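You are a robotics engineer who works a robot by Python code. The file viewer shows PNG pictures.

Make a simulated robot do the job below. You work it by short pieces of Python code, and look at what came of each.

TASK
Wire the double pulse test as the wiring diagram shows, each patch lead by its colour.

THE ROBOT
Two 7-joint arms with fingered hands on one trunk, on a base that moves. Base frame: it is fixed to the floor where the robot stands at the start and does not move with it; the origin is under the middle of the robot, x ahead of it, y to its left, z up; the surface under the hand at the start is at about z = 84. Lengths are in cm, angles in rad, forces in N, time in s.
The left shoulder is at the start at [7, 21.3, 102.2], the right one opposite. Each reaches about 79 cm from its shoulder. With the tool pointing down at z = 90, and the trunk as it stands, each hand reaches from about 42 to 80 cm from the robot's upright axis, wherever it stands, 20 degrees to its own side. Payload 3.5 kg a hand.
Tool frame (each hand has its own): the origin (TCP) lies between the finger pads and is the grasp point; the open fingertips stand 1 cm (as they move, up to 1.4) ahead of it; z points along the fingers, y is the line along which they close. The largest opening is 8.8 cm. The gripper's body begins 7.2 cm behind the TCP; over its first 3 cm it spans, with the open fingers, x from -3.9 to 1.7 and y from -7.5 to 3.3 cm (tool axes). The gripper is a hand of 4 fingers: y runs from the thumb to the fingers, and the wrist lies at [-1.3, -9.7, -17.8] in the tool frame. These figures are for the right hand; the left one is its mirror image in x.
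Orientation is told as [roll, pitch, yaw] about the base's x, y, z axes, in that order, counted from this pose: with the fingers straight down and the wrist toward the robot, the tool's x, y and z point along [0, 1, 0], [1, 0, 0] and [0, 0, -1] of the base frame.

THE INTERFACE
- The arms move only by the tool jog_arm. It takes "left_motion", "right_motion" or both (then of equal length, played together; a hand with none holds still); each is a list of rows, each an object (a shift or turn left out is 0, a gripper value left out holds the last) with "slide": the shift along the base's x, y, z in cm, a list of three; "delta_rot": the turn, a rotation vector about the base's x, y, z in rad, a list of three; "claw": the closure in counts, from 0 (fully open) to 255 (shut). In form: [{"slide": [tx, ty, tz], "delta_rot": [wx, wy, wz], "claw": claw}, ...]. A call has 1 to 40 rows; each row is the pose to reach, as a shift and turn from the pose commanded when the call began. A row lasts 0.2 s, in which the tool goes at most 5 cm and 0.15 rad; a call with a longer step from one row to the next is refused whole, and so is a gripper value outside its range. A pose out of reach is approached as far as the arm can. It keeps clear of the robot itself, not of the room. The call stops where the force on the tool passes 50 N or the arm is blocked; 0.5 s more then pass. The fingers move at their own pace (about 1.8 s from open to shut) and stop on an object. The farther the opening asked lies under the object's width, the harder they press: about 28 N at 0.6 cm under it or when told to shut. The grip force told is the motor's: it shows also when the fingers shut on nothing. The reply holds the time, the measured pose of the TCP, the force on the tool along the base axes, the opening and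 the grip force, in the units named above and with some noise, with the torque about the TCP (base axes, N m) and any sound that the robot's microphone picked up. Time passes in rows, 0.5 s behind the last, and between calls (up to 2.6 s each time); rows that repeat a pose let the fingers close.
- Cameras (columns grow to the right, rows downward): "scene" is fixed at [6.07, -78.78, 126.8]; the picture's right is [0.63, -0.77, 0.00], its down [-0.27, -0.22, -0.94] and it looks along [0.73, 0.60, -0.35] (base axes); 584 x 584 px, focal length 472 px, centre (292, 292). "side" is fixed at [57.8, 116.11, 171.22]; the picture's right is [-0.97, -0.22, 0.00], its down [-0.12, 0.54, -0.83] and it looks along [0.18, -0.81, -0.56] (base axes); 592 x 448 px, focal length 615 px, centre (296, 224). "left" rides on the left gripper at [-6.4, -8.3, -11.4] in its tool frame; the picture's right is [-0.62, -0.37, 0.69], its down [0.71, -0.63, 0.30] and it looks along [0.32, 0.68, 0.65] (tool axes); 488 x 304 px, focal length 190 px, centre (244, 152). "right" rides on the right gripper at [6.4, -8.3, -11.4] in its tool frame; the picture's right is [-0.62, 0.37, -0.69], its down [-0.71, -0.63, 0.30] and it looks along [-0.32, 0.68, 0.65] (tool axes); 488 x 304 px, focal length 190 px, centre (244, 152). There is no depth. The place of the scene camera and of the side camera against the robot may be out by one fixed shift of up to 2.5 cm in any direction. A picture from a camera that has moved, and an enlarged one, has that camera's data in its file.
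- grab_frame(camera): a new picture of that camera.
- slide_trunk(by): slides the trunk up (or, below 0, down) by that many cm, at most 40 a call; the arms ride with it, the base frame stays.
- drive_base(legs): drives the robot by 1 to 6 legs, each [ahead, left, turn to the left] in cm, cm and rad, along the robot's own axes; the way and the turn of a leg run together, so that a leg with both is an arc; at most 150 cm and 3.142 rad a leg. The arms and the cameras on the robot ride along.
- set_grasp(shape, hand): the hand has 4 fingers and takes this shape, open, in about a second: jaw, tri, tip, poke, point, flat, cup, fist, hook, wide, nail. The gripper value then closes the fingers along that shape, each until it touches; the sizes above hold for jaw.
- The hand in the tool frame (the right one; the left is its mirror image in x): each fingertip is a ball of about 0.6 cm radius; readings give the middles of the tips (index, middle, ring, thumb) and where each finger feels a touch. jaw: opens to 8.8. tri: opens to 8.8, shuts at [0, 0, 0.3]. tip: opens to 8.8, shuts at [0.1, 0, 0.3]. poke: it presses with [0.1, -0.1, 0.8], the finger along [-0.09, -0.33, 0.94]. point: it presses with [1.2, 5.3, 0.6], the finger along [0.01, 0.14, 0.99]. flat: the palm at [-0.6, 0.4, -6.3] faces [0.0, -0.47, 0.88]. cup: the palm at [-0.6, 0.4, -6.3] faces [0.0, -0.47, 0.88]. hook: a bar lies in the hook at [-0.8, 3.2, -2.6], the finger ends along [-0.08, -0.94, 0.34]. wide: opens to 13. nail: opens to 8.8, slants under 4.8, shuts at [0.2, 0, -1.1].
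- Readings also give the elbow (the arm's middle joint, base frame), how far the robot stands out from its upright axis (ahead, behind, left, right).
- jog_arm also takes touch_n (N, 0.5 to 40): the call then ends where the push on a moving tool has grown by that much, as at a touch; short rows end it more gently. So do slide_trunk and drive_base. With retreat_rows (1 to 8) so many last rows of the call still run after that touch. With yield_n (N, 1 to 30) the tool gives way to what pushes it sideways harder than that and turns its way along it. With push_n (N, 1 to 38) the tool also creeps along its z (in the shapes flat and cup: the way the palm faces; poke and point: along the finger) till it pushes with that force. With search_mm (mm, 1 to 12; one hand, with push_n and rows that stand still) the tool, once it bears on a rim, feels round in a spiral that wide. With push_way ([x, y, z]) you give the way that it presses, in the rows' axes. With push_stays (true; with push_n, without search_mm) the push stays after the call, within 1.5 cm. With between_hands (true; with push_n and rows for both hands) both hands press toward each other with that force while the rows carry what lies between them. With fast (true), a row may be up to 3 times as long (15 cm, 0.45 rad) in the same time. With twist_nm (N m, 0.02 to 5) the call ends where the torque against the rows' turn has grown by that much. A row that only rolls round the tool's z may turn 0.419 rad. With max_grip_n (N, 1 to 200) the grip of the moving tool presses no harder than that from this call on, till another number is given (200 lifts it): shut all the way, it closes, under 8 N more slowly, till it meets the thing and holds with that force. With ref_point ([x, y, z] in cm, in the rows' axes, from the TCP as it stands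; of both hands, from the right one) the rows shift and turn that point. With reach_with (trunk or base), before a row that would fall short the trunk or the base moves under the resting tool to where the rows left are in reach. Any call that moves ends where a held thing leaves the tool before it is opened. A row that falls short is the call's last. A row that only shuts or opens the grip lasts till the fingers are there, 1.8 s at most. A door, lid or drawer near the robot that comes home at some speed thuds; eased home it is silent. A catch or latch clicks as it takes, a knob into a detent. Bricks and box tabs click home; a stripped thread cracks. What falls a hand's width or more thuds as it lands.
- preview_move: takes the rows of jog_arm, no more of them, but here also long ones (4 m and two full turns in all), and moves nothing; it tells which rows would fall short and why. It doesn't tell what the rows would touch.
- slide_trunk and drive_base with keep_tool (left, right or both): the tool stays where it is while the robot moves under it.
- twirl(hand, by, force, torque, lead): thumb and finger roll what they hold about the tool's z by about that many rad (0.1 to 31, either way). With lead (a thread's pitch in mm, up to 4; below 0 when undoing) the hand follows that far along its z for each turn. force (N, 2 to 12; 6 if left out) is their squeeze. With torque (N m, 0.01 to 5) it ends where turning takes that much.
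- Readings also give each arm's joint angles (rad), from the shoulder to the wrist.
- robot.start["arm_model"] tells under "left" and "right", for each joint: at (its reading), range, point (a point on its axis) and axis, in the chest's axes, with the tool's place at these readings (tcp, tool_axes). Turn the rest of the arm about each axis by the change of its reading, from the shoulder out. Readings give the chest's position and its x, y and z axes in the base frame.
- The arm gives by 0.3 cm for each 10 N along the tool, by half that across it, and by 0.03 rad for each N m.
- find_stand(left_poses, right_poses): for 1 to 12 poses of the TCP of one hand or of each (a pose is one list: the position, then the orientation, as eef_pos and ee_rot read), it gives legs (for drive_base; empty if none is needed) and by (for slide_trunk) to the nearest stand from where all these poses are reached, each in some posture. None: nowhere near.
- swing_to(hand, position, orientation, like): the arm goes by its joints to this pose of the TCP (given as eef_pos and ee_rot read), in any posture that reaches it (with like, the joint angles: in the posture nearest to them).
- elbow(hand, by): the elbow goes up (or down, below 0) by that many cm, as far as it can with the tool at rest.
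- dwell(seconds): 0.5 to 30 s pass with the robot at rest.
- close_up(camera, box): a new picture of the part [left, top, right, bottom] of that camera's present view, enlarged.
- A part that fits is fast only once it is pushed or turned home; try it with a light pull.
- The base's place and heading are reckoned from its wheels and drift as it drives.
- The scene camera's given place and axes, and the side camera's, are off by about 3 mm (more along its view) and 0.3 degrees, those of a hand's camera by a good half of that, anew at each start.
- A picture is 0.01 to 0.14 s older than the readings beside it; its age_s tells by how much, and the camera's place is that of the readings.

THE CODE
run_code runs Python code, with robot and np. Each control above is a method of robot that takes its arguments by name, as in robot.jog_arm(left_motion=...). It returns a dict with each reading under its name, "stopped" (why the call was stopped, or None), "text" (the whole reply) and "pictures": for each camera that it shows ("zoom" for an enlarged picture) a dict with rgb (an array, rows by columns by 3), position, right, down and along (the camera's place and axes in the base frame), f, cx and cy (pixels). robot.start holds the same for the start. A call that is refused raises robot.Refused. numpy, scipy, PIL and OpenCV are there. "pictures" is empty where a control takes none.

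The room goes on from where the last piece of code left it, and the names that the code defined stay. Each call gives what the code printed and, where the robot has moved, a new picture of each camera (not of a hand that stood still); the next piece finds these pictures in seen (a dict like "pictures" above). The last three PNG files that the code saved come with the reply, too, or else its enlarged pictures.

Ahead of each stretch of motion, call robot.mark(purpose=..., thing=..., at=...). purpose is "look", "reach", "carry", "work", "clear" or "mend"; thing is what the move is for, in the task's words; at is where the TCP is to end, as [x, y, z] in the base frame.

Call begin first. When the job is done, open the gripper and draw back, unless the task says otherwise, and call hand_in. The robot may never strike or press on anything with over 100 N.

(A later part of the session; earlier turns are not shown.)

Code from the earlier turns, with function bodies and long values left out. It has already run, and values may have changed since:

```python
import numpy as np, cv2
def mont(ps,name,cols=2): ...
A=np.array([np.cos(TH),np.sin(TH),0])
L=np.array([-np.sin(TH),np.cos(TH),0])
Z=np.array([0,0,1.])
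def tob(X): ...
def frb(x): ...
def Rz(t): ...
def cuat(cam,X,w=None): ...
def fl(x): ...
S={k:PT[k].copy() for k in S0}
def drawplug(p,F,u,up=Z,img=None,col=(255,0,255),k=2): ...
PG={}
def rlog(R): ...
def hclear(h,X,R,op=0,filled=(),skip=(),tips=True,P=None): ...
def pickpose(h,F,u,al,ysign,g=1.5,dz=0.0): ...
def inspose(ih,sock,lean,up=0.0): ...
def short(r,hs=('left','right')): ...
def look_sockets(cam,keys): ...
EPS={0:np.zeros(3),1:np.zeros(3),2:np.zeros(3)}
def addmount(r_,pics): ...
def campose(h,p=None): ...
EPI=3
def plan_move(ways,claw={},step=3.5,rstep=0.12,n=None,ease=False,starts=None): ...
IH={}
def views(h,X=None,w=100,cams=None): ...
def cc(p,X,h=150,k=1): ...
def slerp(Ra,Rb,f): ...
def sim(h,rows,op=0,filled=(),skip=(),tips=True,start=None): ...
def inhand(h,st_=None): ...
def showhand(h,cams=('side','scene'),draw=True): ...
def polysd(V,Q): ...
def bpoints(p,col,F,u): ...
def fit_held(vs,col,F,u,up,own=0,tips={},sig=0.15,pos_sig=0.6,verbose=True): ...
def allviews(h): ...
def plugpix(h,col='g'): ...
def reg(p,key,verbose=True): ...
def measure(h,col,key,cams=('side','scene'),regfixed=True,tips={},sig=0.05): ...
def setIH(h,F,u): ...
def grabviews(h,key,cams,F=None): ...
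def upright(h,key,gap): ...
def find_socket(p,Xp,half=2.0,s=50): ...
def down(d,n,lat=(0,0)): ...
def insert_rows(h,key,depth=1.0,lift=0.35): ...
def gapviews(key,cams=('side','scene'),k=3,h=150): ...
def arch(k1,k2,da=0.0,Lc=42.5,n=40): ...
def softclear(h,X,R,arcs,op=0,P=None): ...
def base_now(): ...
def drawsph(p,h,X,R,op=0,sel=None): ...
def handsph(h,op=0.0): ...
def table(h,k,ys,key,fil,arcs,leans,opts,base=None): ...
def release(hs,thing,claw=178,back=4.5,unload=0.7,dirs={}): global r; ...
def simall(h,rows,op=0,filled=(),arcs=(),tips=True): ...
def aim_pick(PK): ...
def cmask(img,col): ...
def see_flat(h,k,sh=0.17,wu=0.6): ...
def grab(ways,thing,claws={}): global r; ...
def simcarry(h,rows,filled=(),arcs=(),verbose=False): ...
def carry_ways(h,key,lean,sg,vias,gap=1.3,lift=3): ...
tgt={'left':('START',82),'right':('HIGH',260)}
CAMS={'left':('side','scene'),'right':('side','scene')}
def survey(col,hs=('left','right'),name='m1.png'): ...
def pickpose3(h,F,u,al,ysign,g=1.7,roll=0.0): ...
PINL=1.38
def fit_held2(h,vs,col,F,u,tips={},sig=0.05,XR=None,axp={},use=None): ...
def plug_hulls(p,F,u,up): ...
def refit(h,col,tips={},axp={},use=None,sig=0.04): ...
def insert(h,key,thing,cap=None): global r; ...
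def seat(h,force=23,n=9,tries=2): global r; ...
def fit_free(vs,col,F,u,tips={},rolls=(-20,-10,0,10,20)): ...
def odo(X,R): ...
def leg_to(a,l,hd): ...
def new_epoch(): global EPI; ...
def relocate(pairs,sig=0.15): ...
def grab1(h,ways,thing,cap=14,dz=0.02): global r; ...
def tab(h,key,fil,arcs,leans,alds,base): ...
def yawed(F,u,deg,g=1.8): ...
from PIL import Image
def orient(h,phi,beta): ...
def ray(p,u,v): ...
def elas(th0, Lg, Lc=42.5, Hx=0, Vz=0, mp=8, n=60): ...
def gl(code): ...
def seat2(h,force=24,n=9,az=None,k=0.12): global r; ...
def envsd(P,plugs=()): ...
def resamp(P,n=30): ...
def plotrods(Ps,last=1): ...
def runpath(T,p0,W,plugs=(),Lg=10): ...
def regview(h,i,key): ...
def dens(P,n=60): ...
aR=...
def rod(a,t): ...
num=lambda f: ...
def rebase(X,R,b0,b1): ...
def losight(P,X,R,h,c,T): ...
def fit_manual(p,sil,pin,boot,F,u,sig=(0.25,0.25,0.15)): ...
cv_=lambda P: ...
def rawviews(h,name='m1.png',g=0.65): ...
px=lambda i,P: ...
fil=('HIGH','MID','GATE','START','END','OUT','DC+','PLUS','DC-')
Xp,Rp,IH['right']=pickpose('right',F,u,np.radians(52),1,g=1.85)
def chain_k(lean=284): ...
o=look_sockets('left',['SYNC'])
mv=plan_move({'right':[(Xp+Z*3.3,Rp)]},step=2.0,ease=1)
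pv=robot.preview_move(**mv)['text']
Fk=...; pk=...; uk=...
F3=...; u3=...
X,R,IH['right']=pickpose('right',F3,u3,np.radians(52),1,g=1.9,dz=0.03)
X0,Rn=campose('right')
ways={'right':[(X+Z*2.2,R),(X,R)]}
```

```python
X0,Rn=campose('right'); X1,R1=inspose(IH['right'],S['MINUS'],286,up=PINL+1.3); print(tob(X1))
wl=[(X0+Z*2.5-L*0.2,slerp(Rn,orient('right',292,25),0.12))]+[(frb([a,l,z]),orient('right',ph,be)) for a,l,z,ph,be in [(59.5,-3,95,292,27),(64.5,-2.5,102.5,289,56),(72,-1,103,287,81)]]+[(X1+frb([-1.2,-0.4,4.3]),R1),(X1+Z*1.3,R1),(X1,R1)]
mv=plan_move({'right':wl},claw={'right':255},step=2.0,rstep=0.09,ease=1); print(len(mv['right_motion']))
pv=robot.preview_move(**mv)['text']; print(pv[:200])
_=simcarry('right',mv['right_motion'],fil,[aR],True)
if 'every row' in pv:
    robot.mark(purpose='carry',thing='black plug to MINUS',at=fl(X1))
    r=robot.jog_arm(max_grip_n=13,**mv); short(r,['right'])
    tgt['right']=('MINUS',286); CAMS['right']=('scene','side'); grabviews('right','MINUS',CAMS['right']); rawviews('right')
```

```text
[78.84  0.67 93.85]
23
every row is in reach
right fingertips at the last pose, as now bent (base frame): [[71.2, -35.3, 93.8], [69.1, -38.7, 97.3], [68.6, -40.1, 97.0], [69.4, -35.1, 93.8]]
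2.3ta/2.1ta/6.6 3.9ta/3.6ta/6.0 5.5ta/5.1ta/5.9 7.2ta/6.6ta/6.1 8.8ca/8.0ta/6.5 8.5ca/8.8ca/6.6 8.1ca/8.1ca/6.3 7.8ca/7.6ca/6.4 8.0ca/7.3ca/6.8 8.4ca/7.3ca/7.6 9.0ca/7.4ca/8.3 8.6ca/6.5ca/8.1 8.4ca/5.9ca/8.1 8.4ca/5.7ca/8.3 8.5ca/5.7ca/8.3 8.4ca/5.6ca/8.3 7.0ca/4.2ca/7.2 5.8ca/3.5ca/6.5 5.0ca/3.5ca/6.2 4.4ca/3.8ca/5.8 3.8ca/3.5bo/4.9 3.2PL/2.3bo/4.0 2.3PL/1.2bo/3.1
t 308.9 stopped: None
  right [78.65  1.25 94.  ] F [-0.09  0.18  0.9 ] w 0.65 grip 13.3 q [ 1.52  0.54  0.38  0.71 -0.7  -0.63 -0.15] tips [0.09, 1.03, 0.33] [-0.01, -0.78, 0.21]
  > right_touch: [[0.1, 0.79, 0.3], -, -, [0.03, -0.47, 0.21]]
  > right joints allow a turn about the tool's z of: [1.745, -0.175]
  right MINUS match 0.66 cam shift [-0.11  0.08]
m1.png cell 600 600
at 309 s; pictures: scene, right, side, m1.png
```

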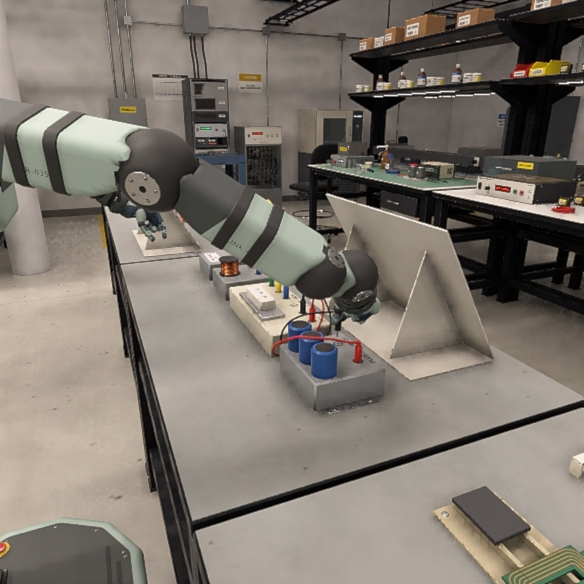

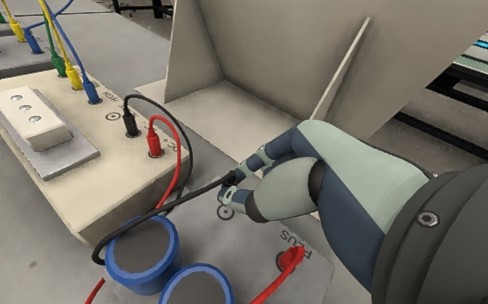

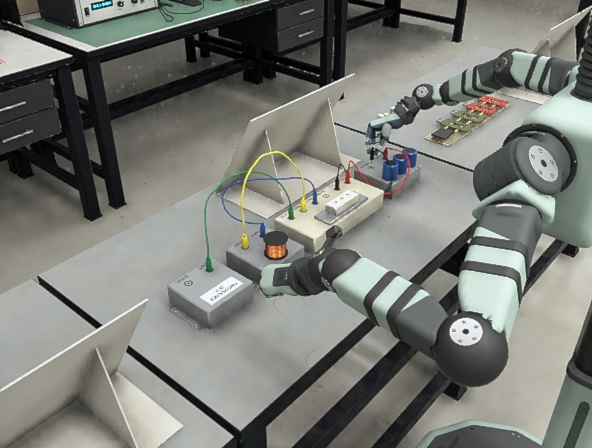

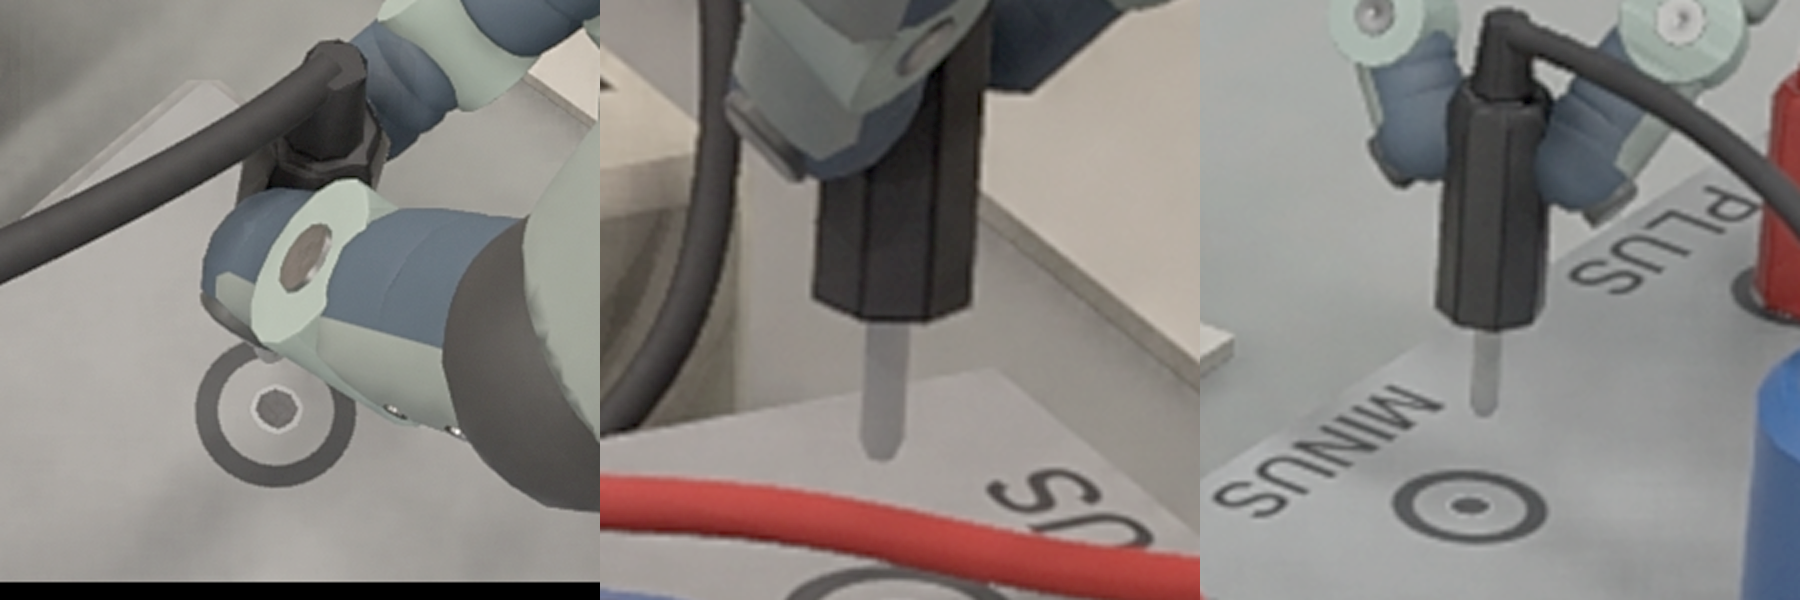

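```python
raw,ims=refit('right','k',tips={0:(134.5,179),1:(140.5,231),2:(141.5,209)},axp={0:[(168.5,31)],1:[(143.5,161),(146,145)],2:[(143.5,167),(152.5,8),(148.5,70)]},use=[])
mont([(255*(cv2.resize(i,None,fx=2,fy=2,interpolation=cv2.INTER_CUBIC)/255.)**0.7).astype(np.uint8) for i in ims],'m1.png',3)
X2,R2=upright('right','MINUS',-1.38-0.5); print(hclear('right',X2,R2,0,fil,tips=False),softclear('right',X2,R2,[aR],0))
```

```text
right tip-socket [-0.17  0.09  1.28] tilt [-1.39  0.06] off [-0.01  0.01  0.01 -0.   -0.01  0.01] in hand [-1.17  0.17  2.06] [-0.61 -0.03  0.79]
m1.png cell 600 600
(0.7247866618873872, 'PLUS') 1.255678163027633
at 309 s; pictures: m1.png
```

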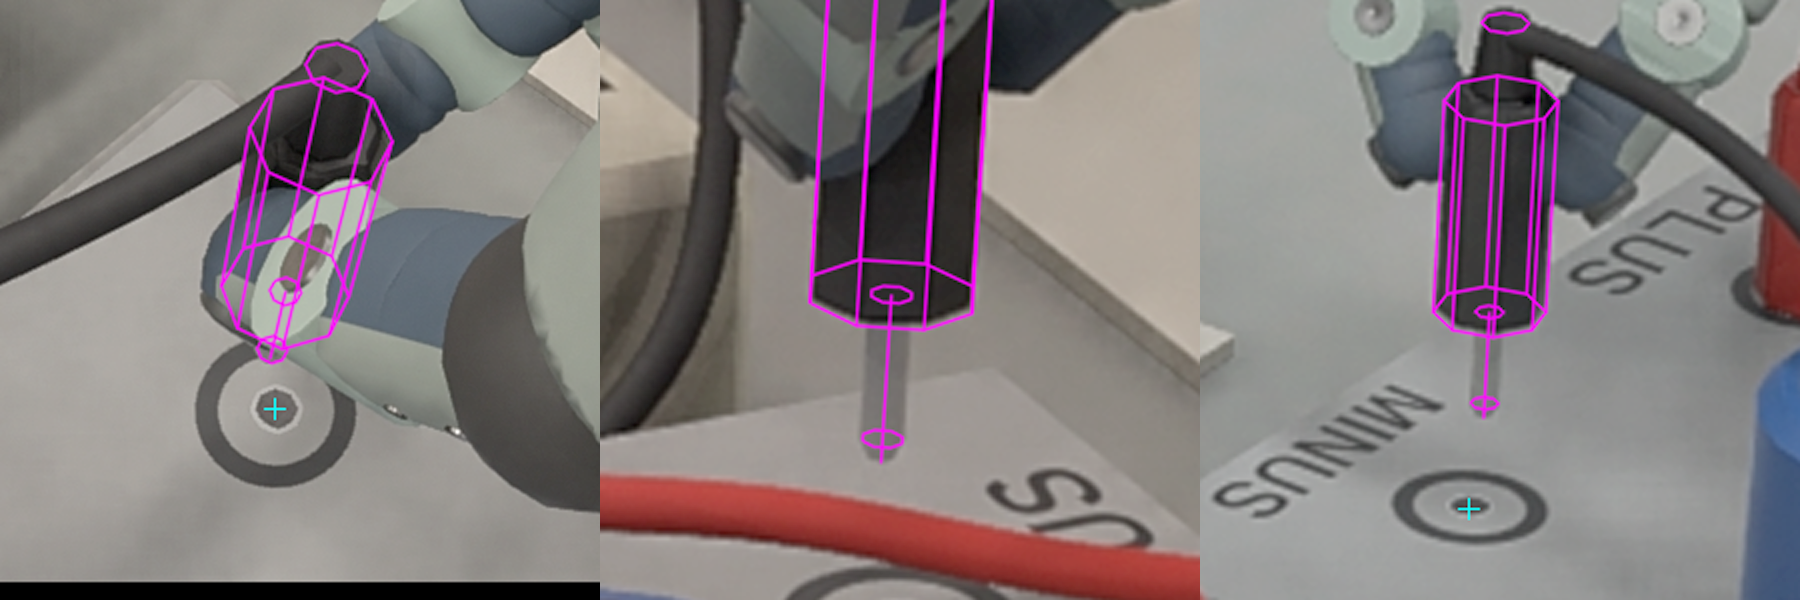

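```python
d=insert('right','MINUS','black plug into MINUS')
grabviews('right','MINUS',CAMS['right']); rawviews('right')
```

```text
t 312.0 stopped: stopped in row 13 (right hand): the force on the tool changed by as much as was asked; the commanded pose now lies on the row's line, as far along as the tool got
  right [78.72  1.15 91.96] F [ 0.59 -0.7  -1.6 ] w 0.71 grip 12.8 q [ 1.42  0.53  0.46  0.6  -0.7  -0.66 -0.17] tips [0.13, 0.99, 0.38] [-0.01, -0.78, 0.21]
  > right_touch: [[0.15, 0.78, 0.29], -, -, [-0.05, -0.32, 0.19]]
  > right joints allow a turn about the tool's z of: [1.745, -0.175]
  > stopped in row 13 (right hand): the force on the tool changed by as much as was asked; the commanded pose now lies on the row's line, as far along as the tool got
depth by hand 0.83
  right MINUS match 0.38 cam shift [-0.    0.07]
m1.png cell 600 600
at 312 s; pictures: scene, right, side, m1.png
```

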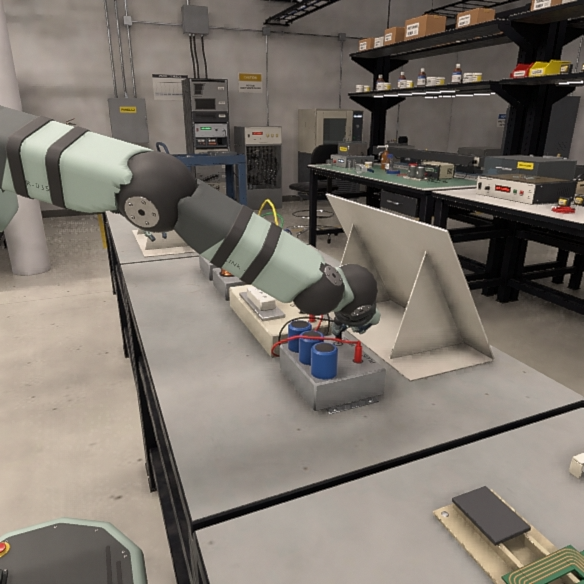

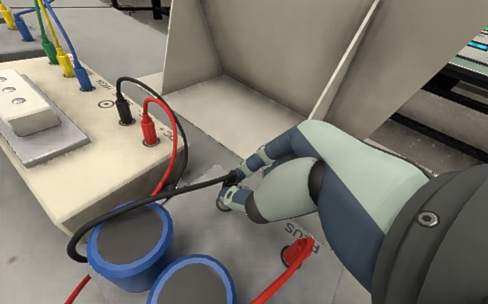

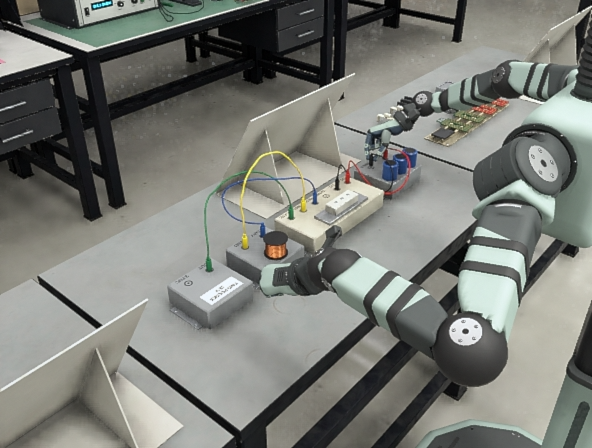

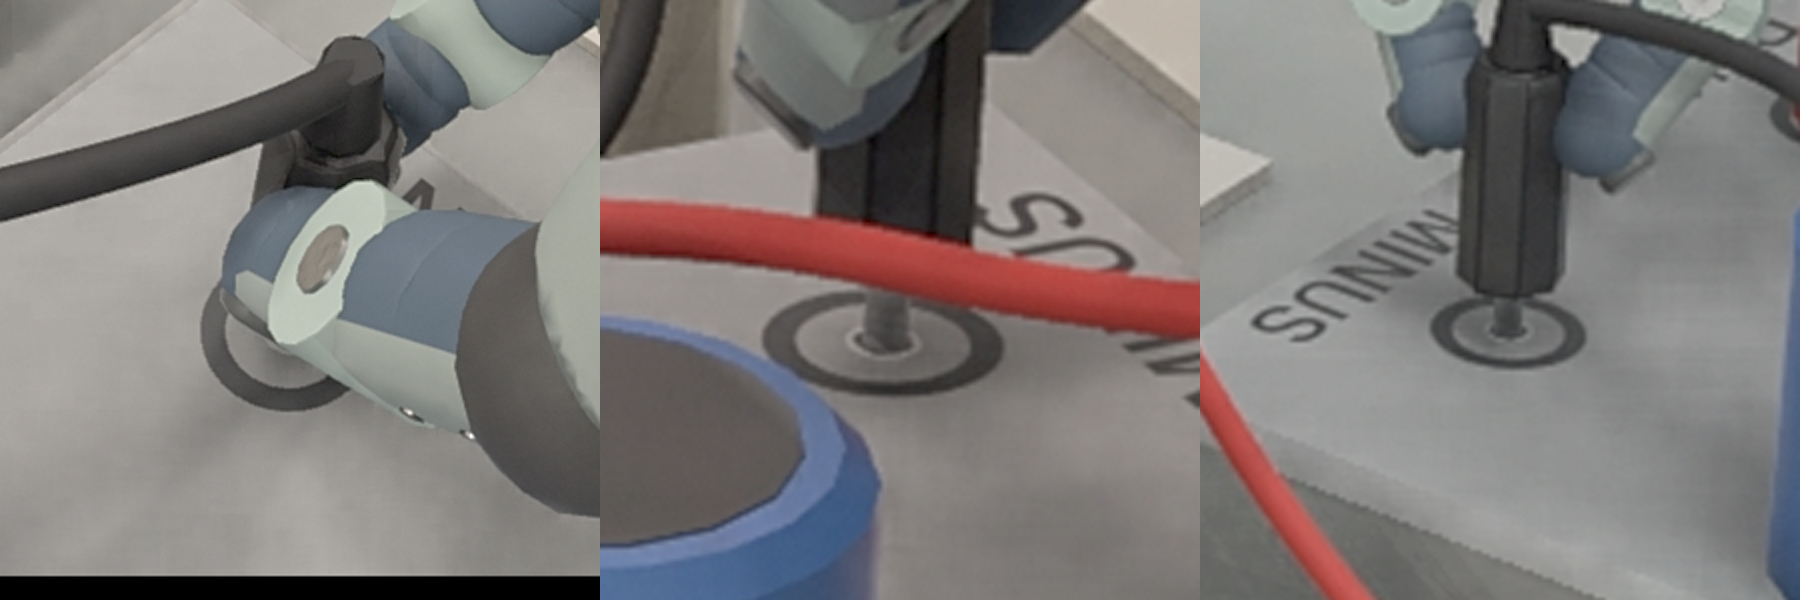

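```python
robot.mark(purpose='work',thing='black plug into MINUS',at=fl(campose('right')[0]-Z*0.7))
ok=seat2('right',24,9,az=262,k=0.08); print(ok)
grabviews('right','MINUS',CAMS['right']); rawviews('right')
```

```text
t 314.0 stopped: None
  right [78.92  0.9  90.84] F [-2.34 -1.79 21.7 ] w 0.6 grip 27.3 q [ 1.27  0.5   0.64  0.42 -0.65 -0.77 -0.24] tips [0.08, 0.84, 0.28] [0.58, -0.81, 0.17]
  > left_mean force: [0.1, 0.0, 0.1]
  > right_mean force: [-1.3, -0.19, 13.81]
  > right_touch: [[0.14, 0.67, 0.29], -, -, [0.61, -0.45, 0.16]]
  > right joints allow a turn about the tool's z of: [1.571, 0.0]
  > heard: snap
sank 1.17 z 90.79
True
  right MINUS match 0.38 cam shift [-0.19 -0.11]
m1.png cell 600 600
at 314 s; pictures: scene, right, side, m1.png
```

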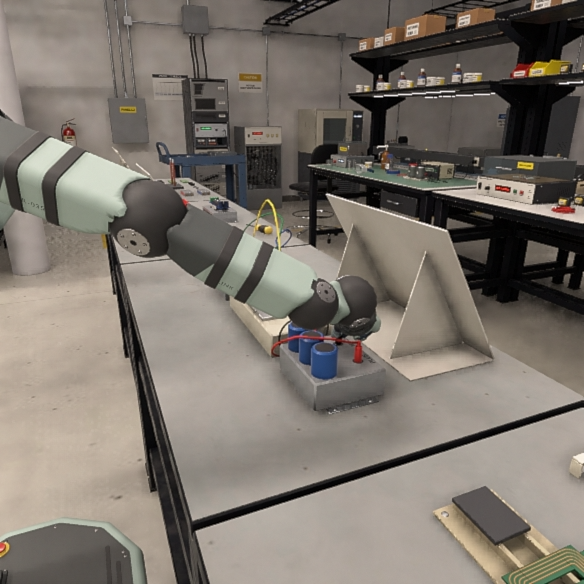

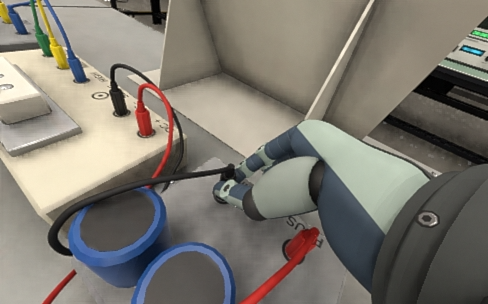

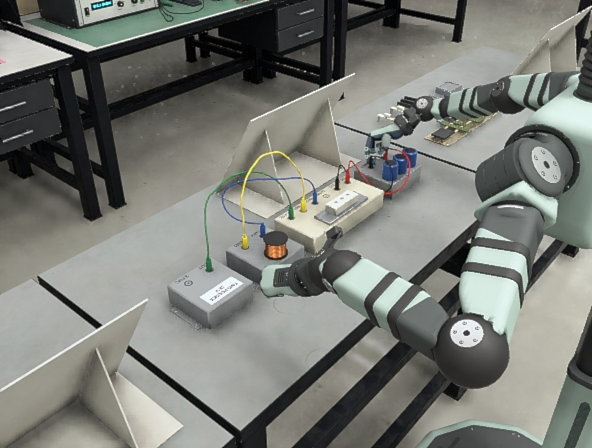

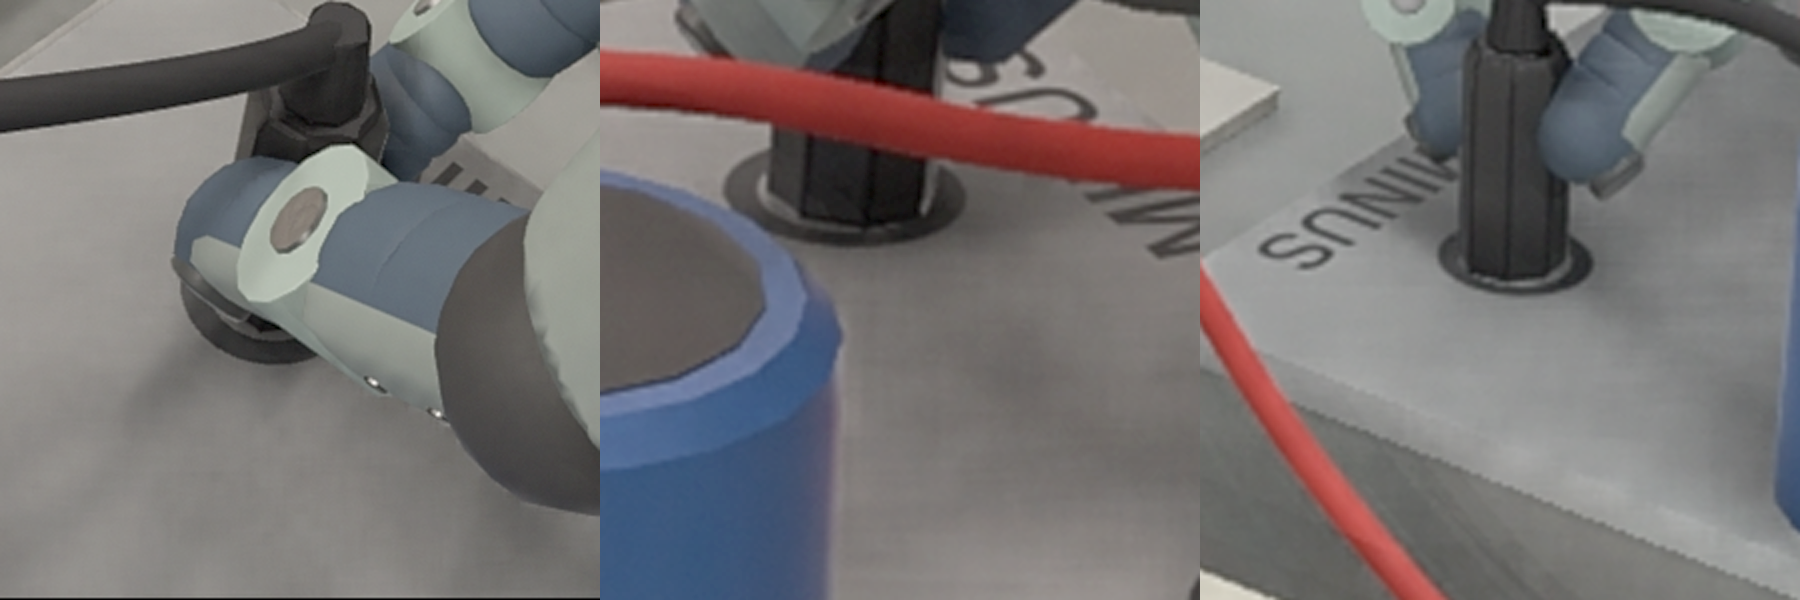

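```python
X0,Rn=campose('right'); Re=Rz(EPS[EPI][2]); hv=frb([np.cos(np.radians(286)),np.sin(np.radians(286)),0]); d=hv+Z*1.25; d/=np.linalg.norm(d); up=Z*1.3
sl=[up,up,up+d*1.0,up+d*2.8,up+d*5.5,up+d*8.5-A*0.7,up+d*11-A*3,up+d*12.5-A*6.5,up+d*13.3-A*10.5,up+d*13.6-A*14.5,up+d*13.7-A*18,up+d*13.7-A*20.5,up+d*13.7-A*21.5]
rows=[{'slide':fl(Re.T@s),'delta_rot':[0,0,0],'claw':255 if i==0 else 184 if i<5 else 150} for i,s in enumerate(sl)]
print([ (round(hclear('right',X0+s-up,Rn,1.1,fil,tips=False)[0],1),round(softclear('right',X0+s-up,Rn,[aR],1.1),1)) for s in sl])
pv=robot.preview_move(right_motion=rows)['text']; print(pv[:150])
if 'every row' in pv:
    robot.mark(purpose='clear',thing='black plug in MINUS',at=fl(X0+sl[-1]-up))
    r=robot.jog_arm(right_motion=rows); short(r)
```

```text
[(0.6, 0.8), (0.6, 0.8), (0.3, 1.0), (0.7, 1.5), (2.1, 1.9), (4.3, 3.4), (6.3, 5.3), (7.3, 6.6), (7.9, 7.1), (8.2, 8.0), (9.1, 9.1), (10.4, 10.2), (10.9, 10.7)]
every row is in reach
right fingertips at the last pose, as now bent (base frame): [[50.2, -34.1, 101.2], [48.2, -37.6, 104.9], [47.9, -39.0, 104.4], 
t 318.0 stopped: None
  left [56.45 63.24 97.08] F [-0.37  0.71  1.1 ] w 2.51 grip 0.1 q [ 2.29  2.07  0.68  2.18  0.64  0.38 -0.92] tips [-0.01, 1.86, 0.29] [-0.03, -1.92, 0.28]
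  right [ 59.64  -7.42 101.44] F [ 0.26  0.59 -0.5 ] w 3.66 grip 0.0 q [ 2.25  0.7  -0.53  1.68 -1.04 -0.39 -0.49] tips [0.04, 2.43, 0.24] [-0.05, -2.42, 0.13]
  > right joints allow a turn about the tool's z of: [4.189, -0.698]
at 318 s; pictures: scene, right, side
```

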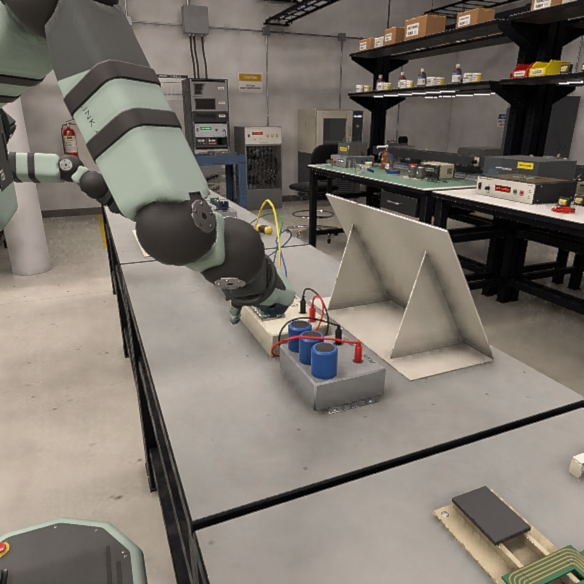

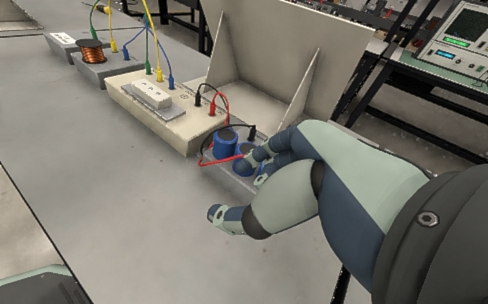

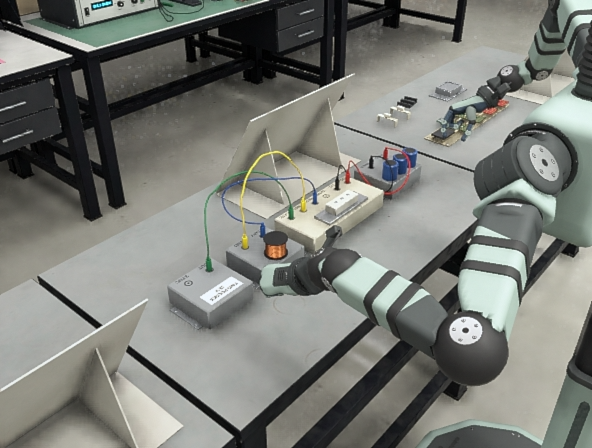

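```python
keys=['OUT','END','START','GATE','MID','HIGH','DC-','DC+','MINUS','PLUS']; ims=[]
for k in keys:
    im=cc(cuat('side',S[k]+Z*1.2),S[k]+Z*1.2,170,3).copy(); cv2.putText(im,k,(5,25),cv2.FONT_HERSHEY_SIMPLEX,0.8,(255,0,255),2); ims.append(im)
mont(ims,'m1.png',5)
mont([cuat('side',frb([79,42,97]),200),cuat('scene',frb([76,8,92]),130)],'m2.png',2)
import os; print([f for f in os.listdir('.') if f.endswith('.png') and not f[0].isdigit()])
```

```text
m1.png cell 340 340
m2.png cell 592 584
['now_scene.png', 'm2.png', 'm_right.png', 'd2.png', 'm_left.png', 'n.png', 'm1.png', 'o1.png', 'now_left.png', 'o2.png', 'm3.png', 'd1.png', 'now_side.png']
at 318 s; pictures: m1.png, m2.png
```

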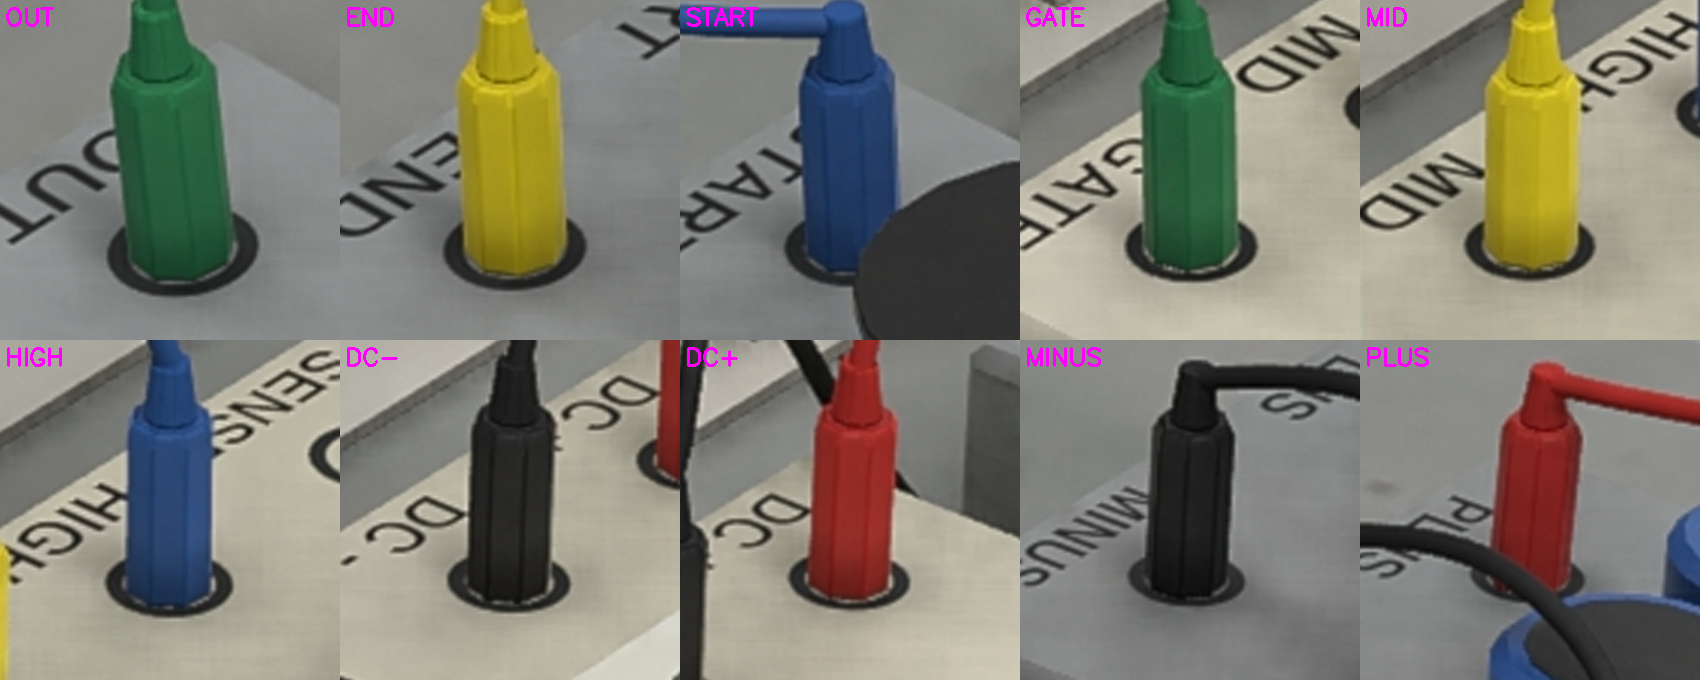

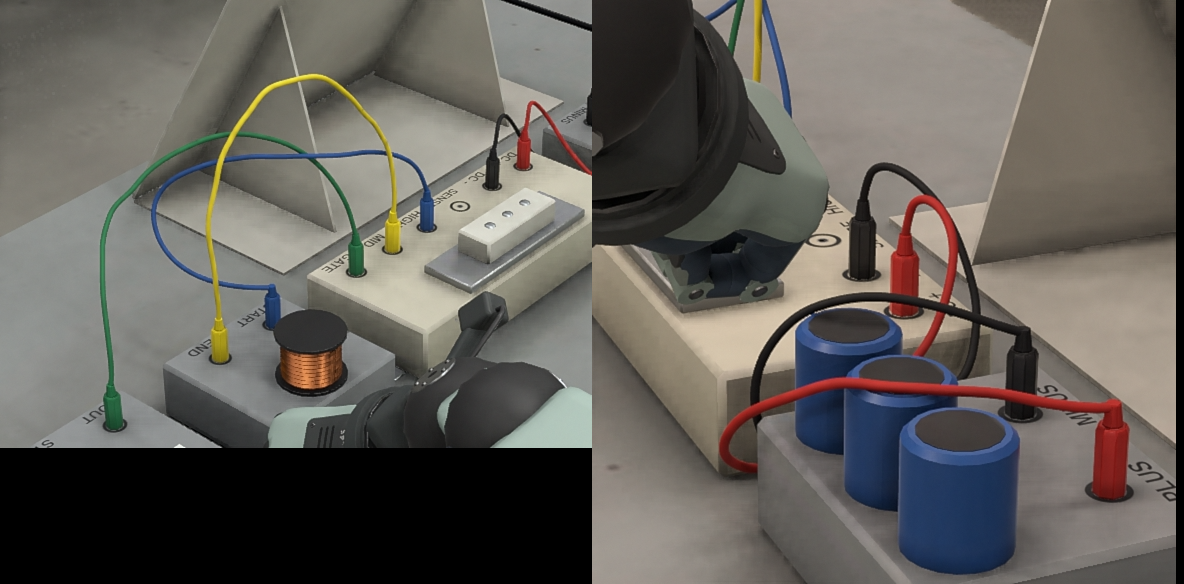

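```python
for a,b in (('d1.png','chk1.png'),('d2.png','chk2.png')):
    im=Image.open(a); print(im.size); im.save(b)
```

```text
(1104, 792)
(1104, 792)
at 318 s; pictures: chk1.png, chk2.png
```

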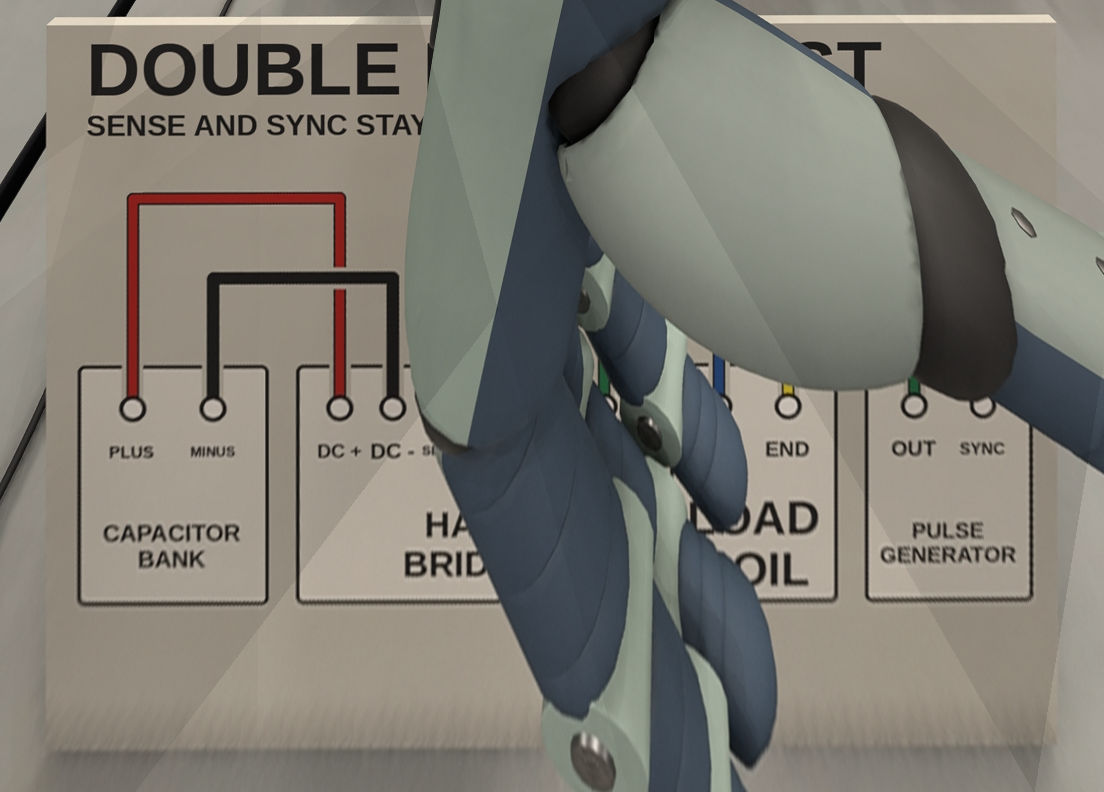

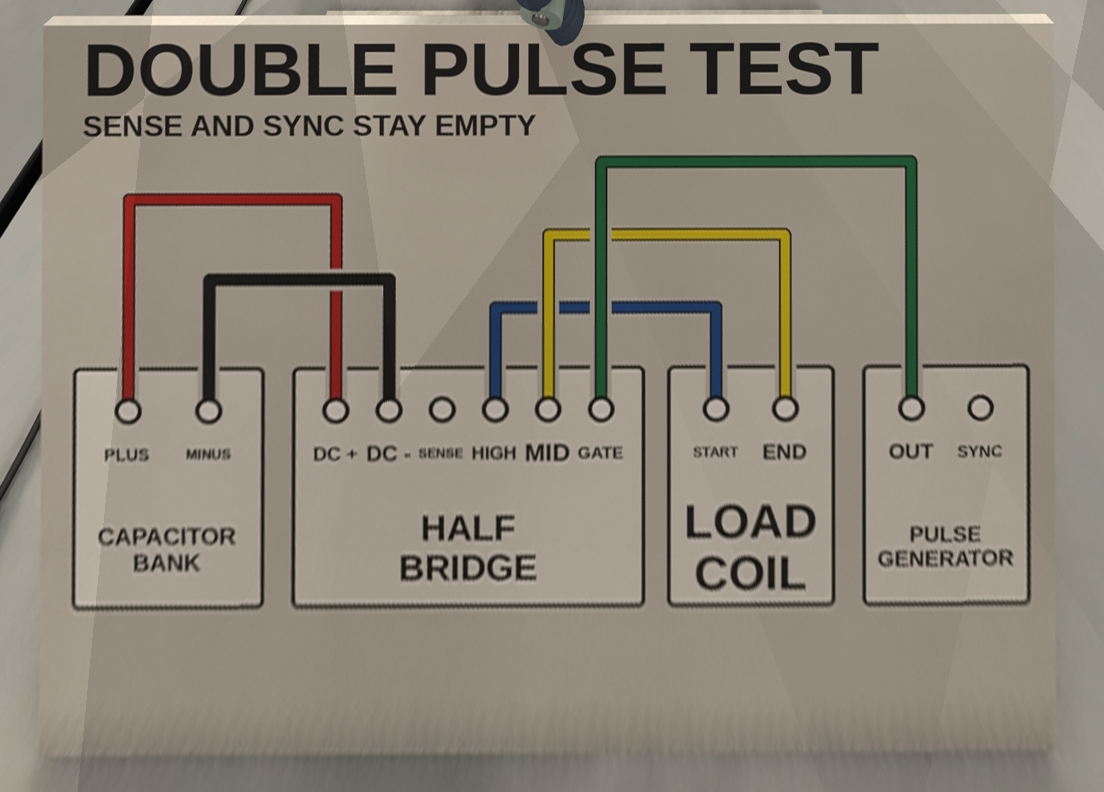

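Request:
hand_in()

```text
Handed in.
```

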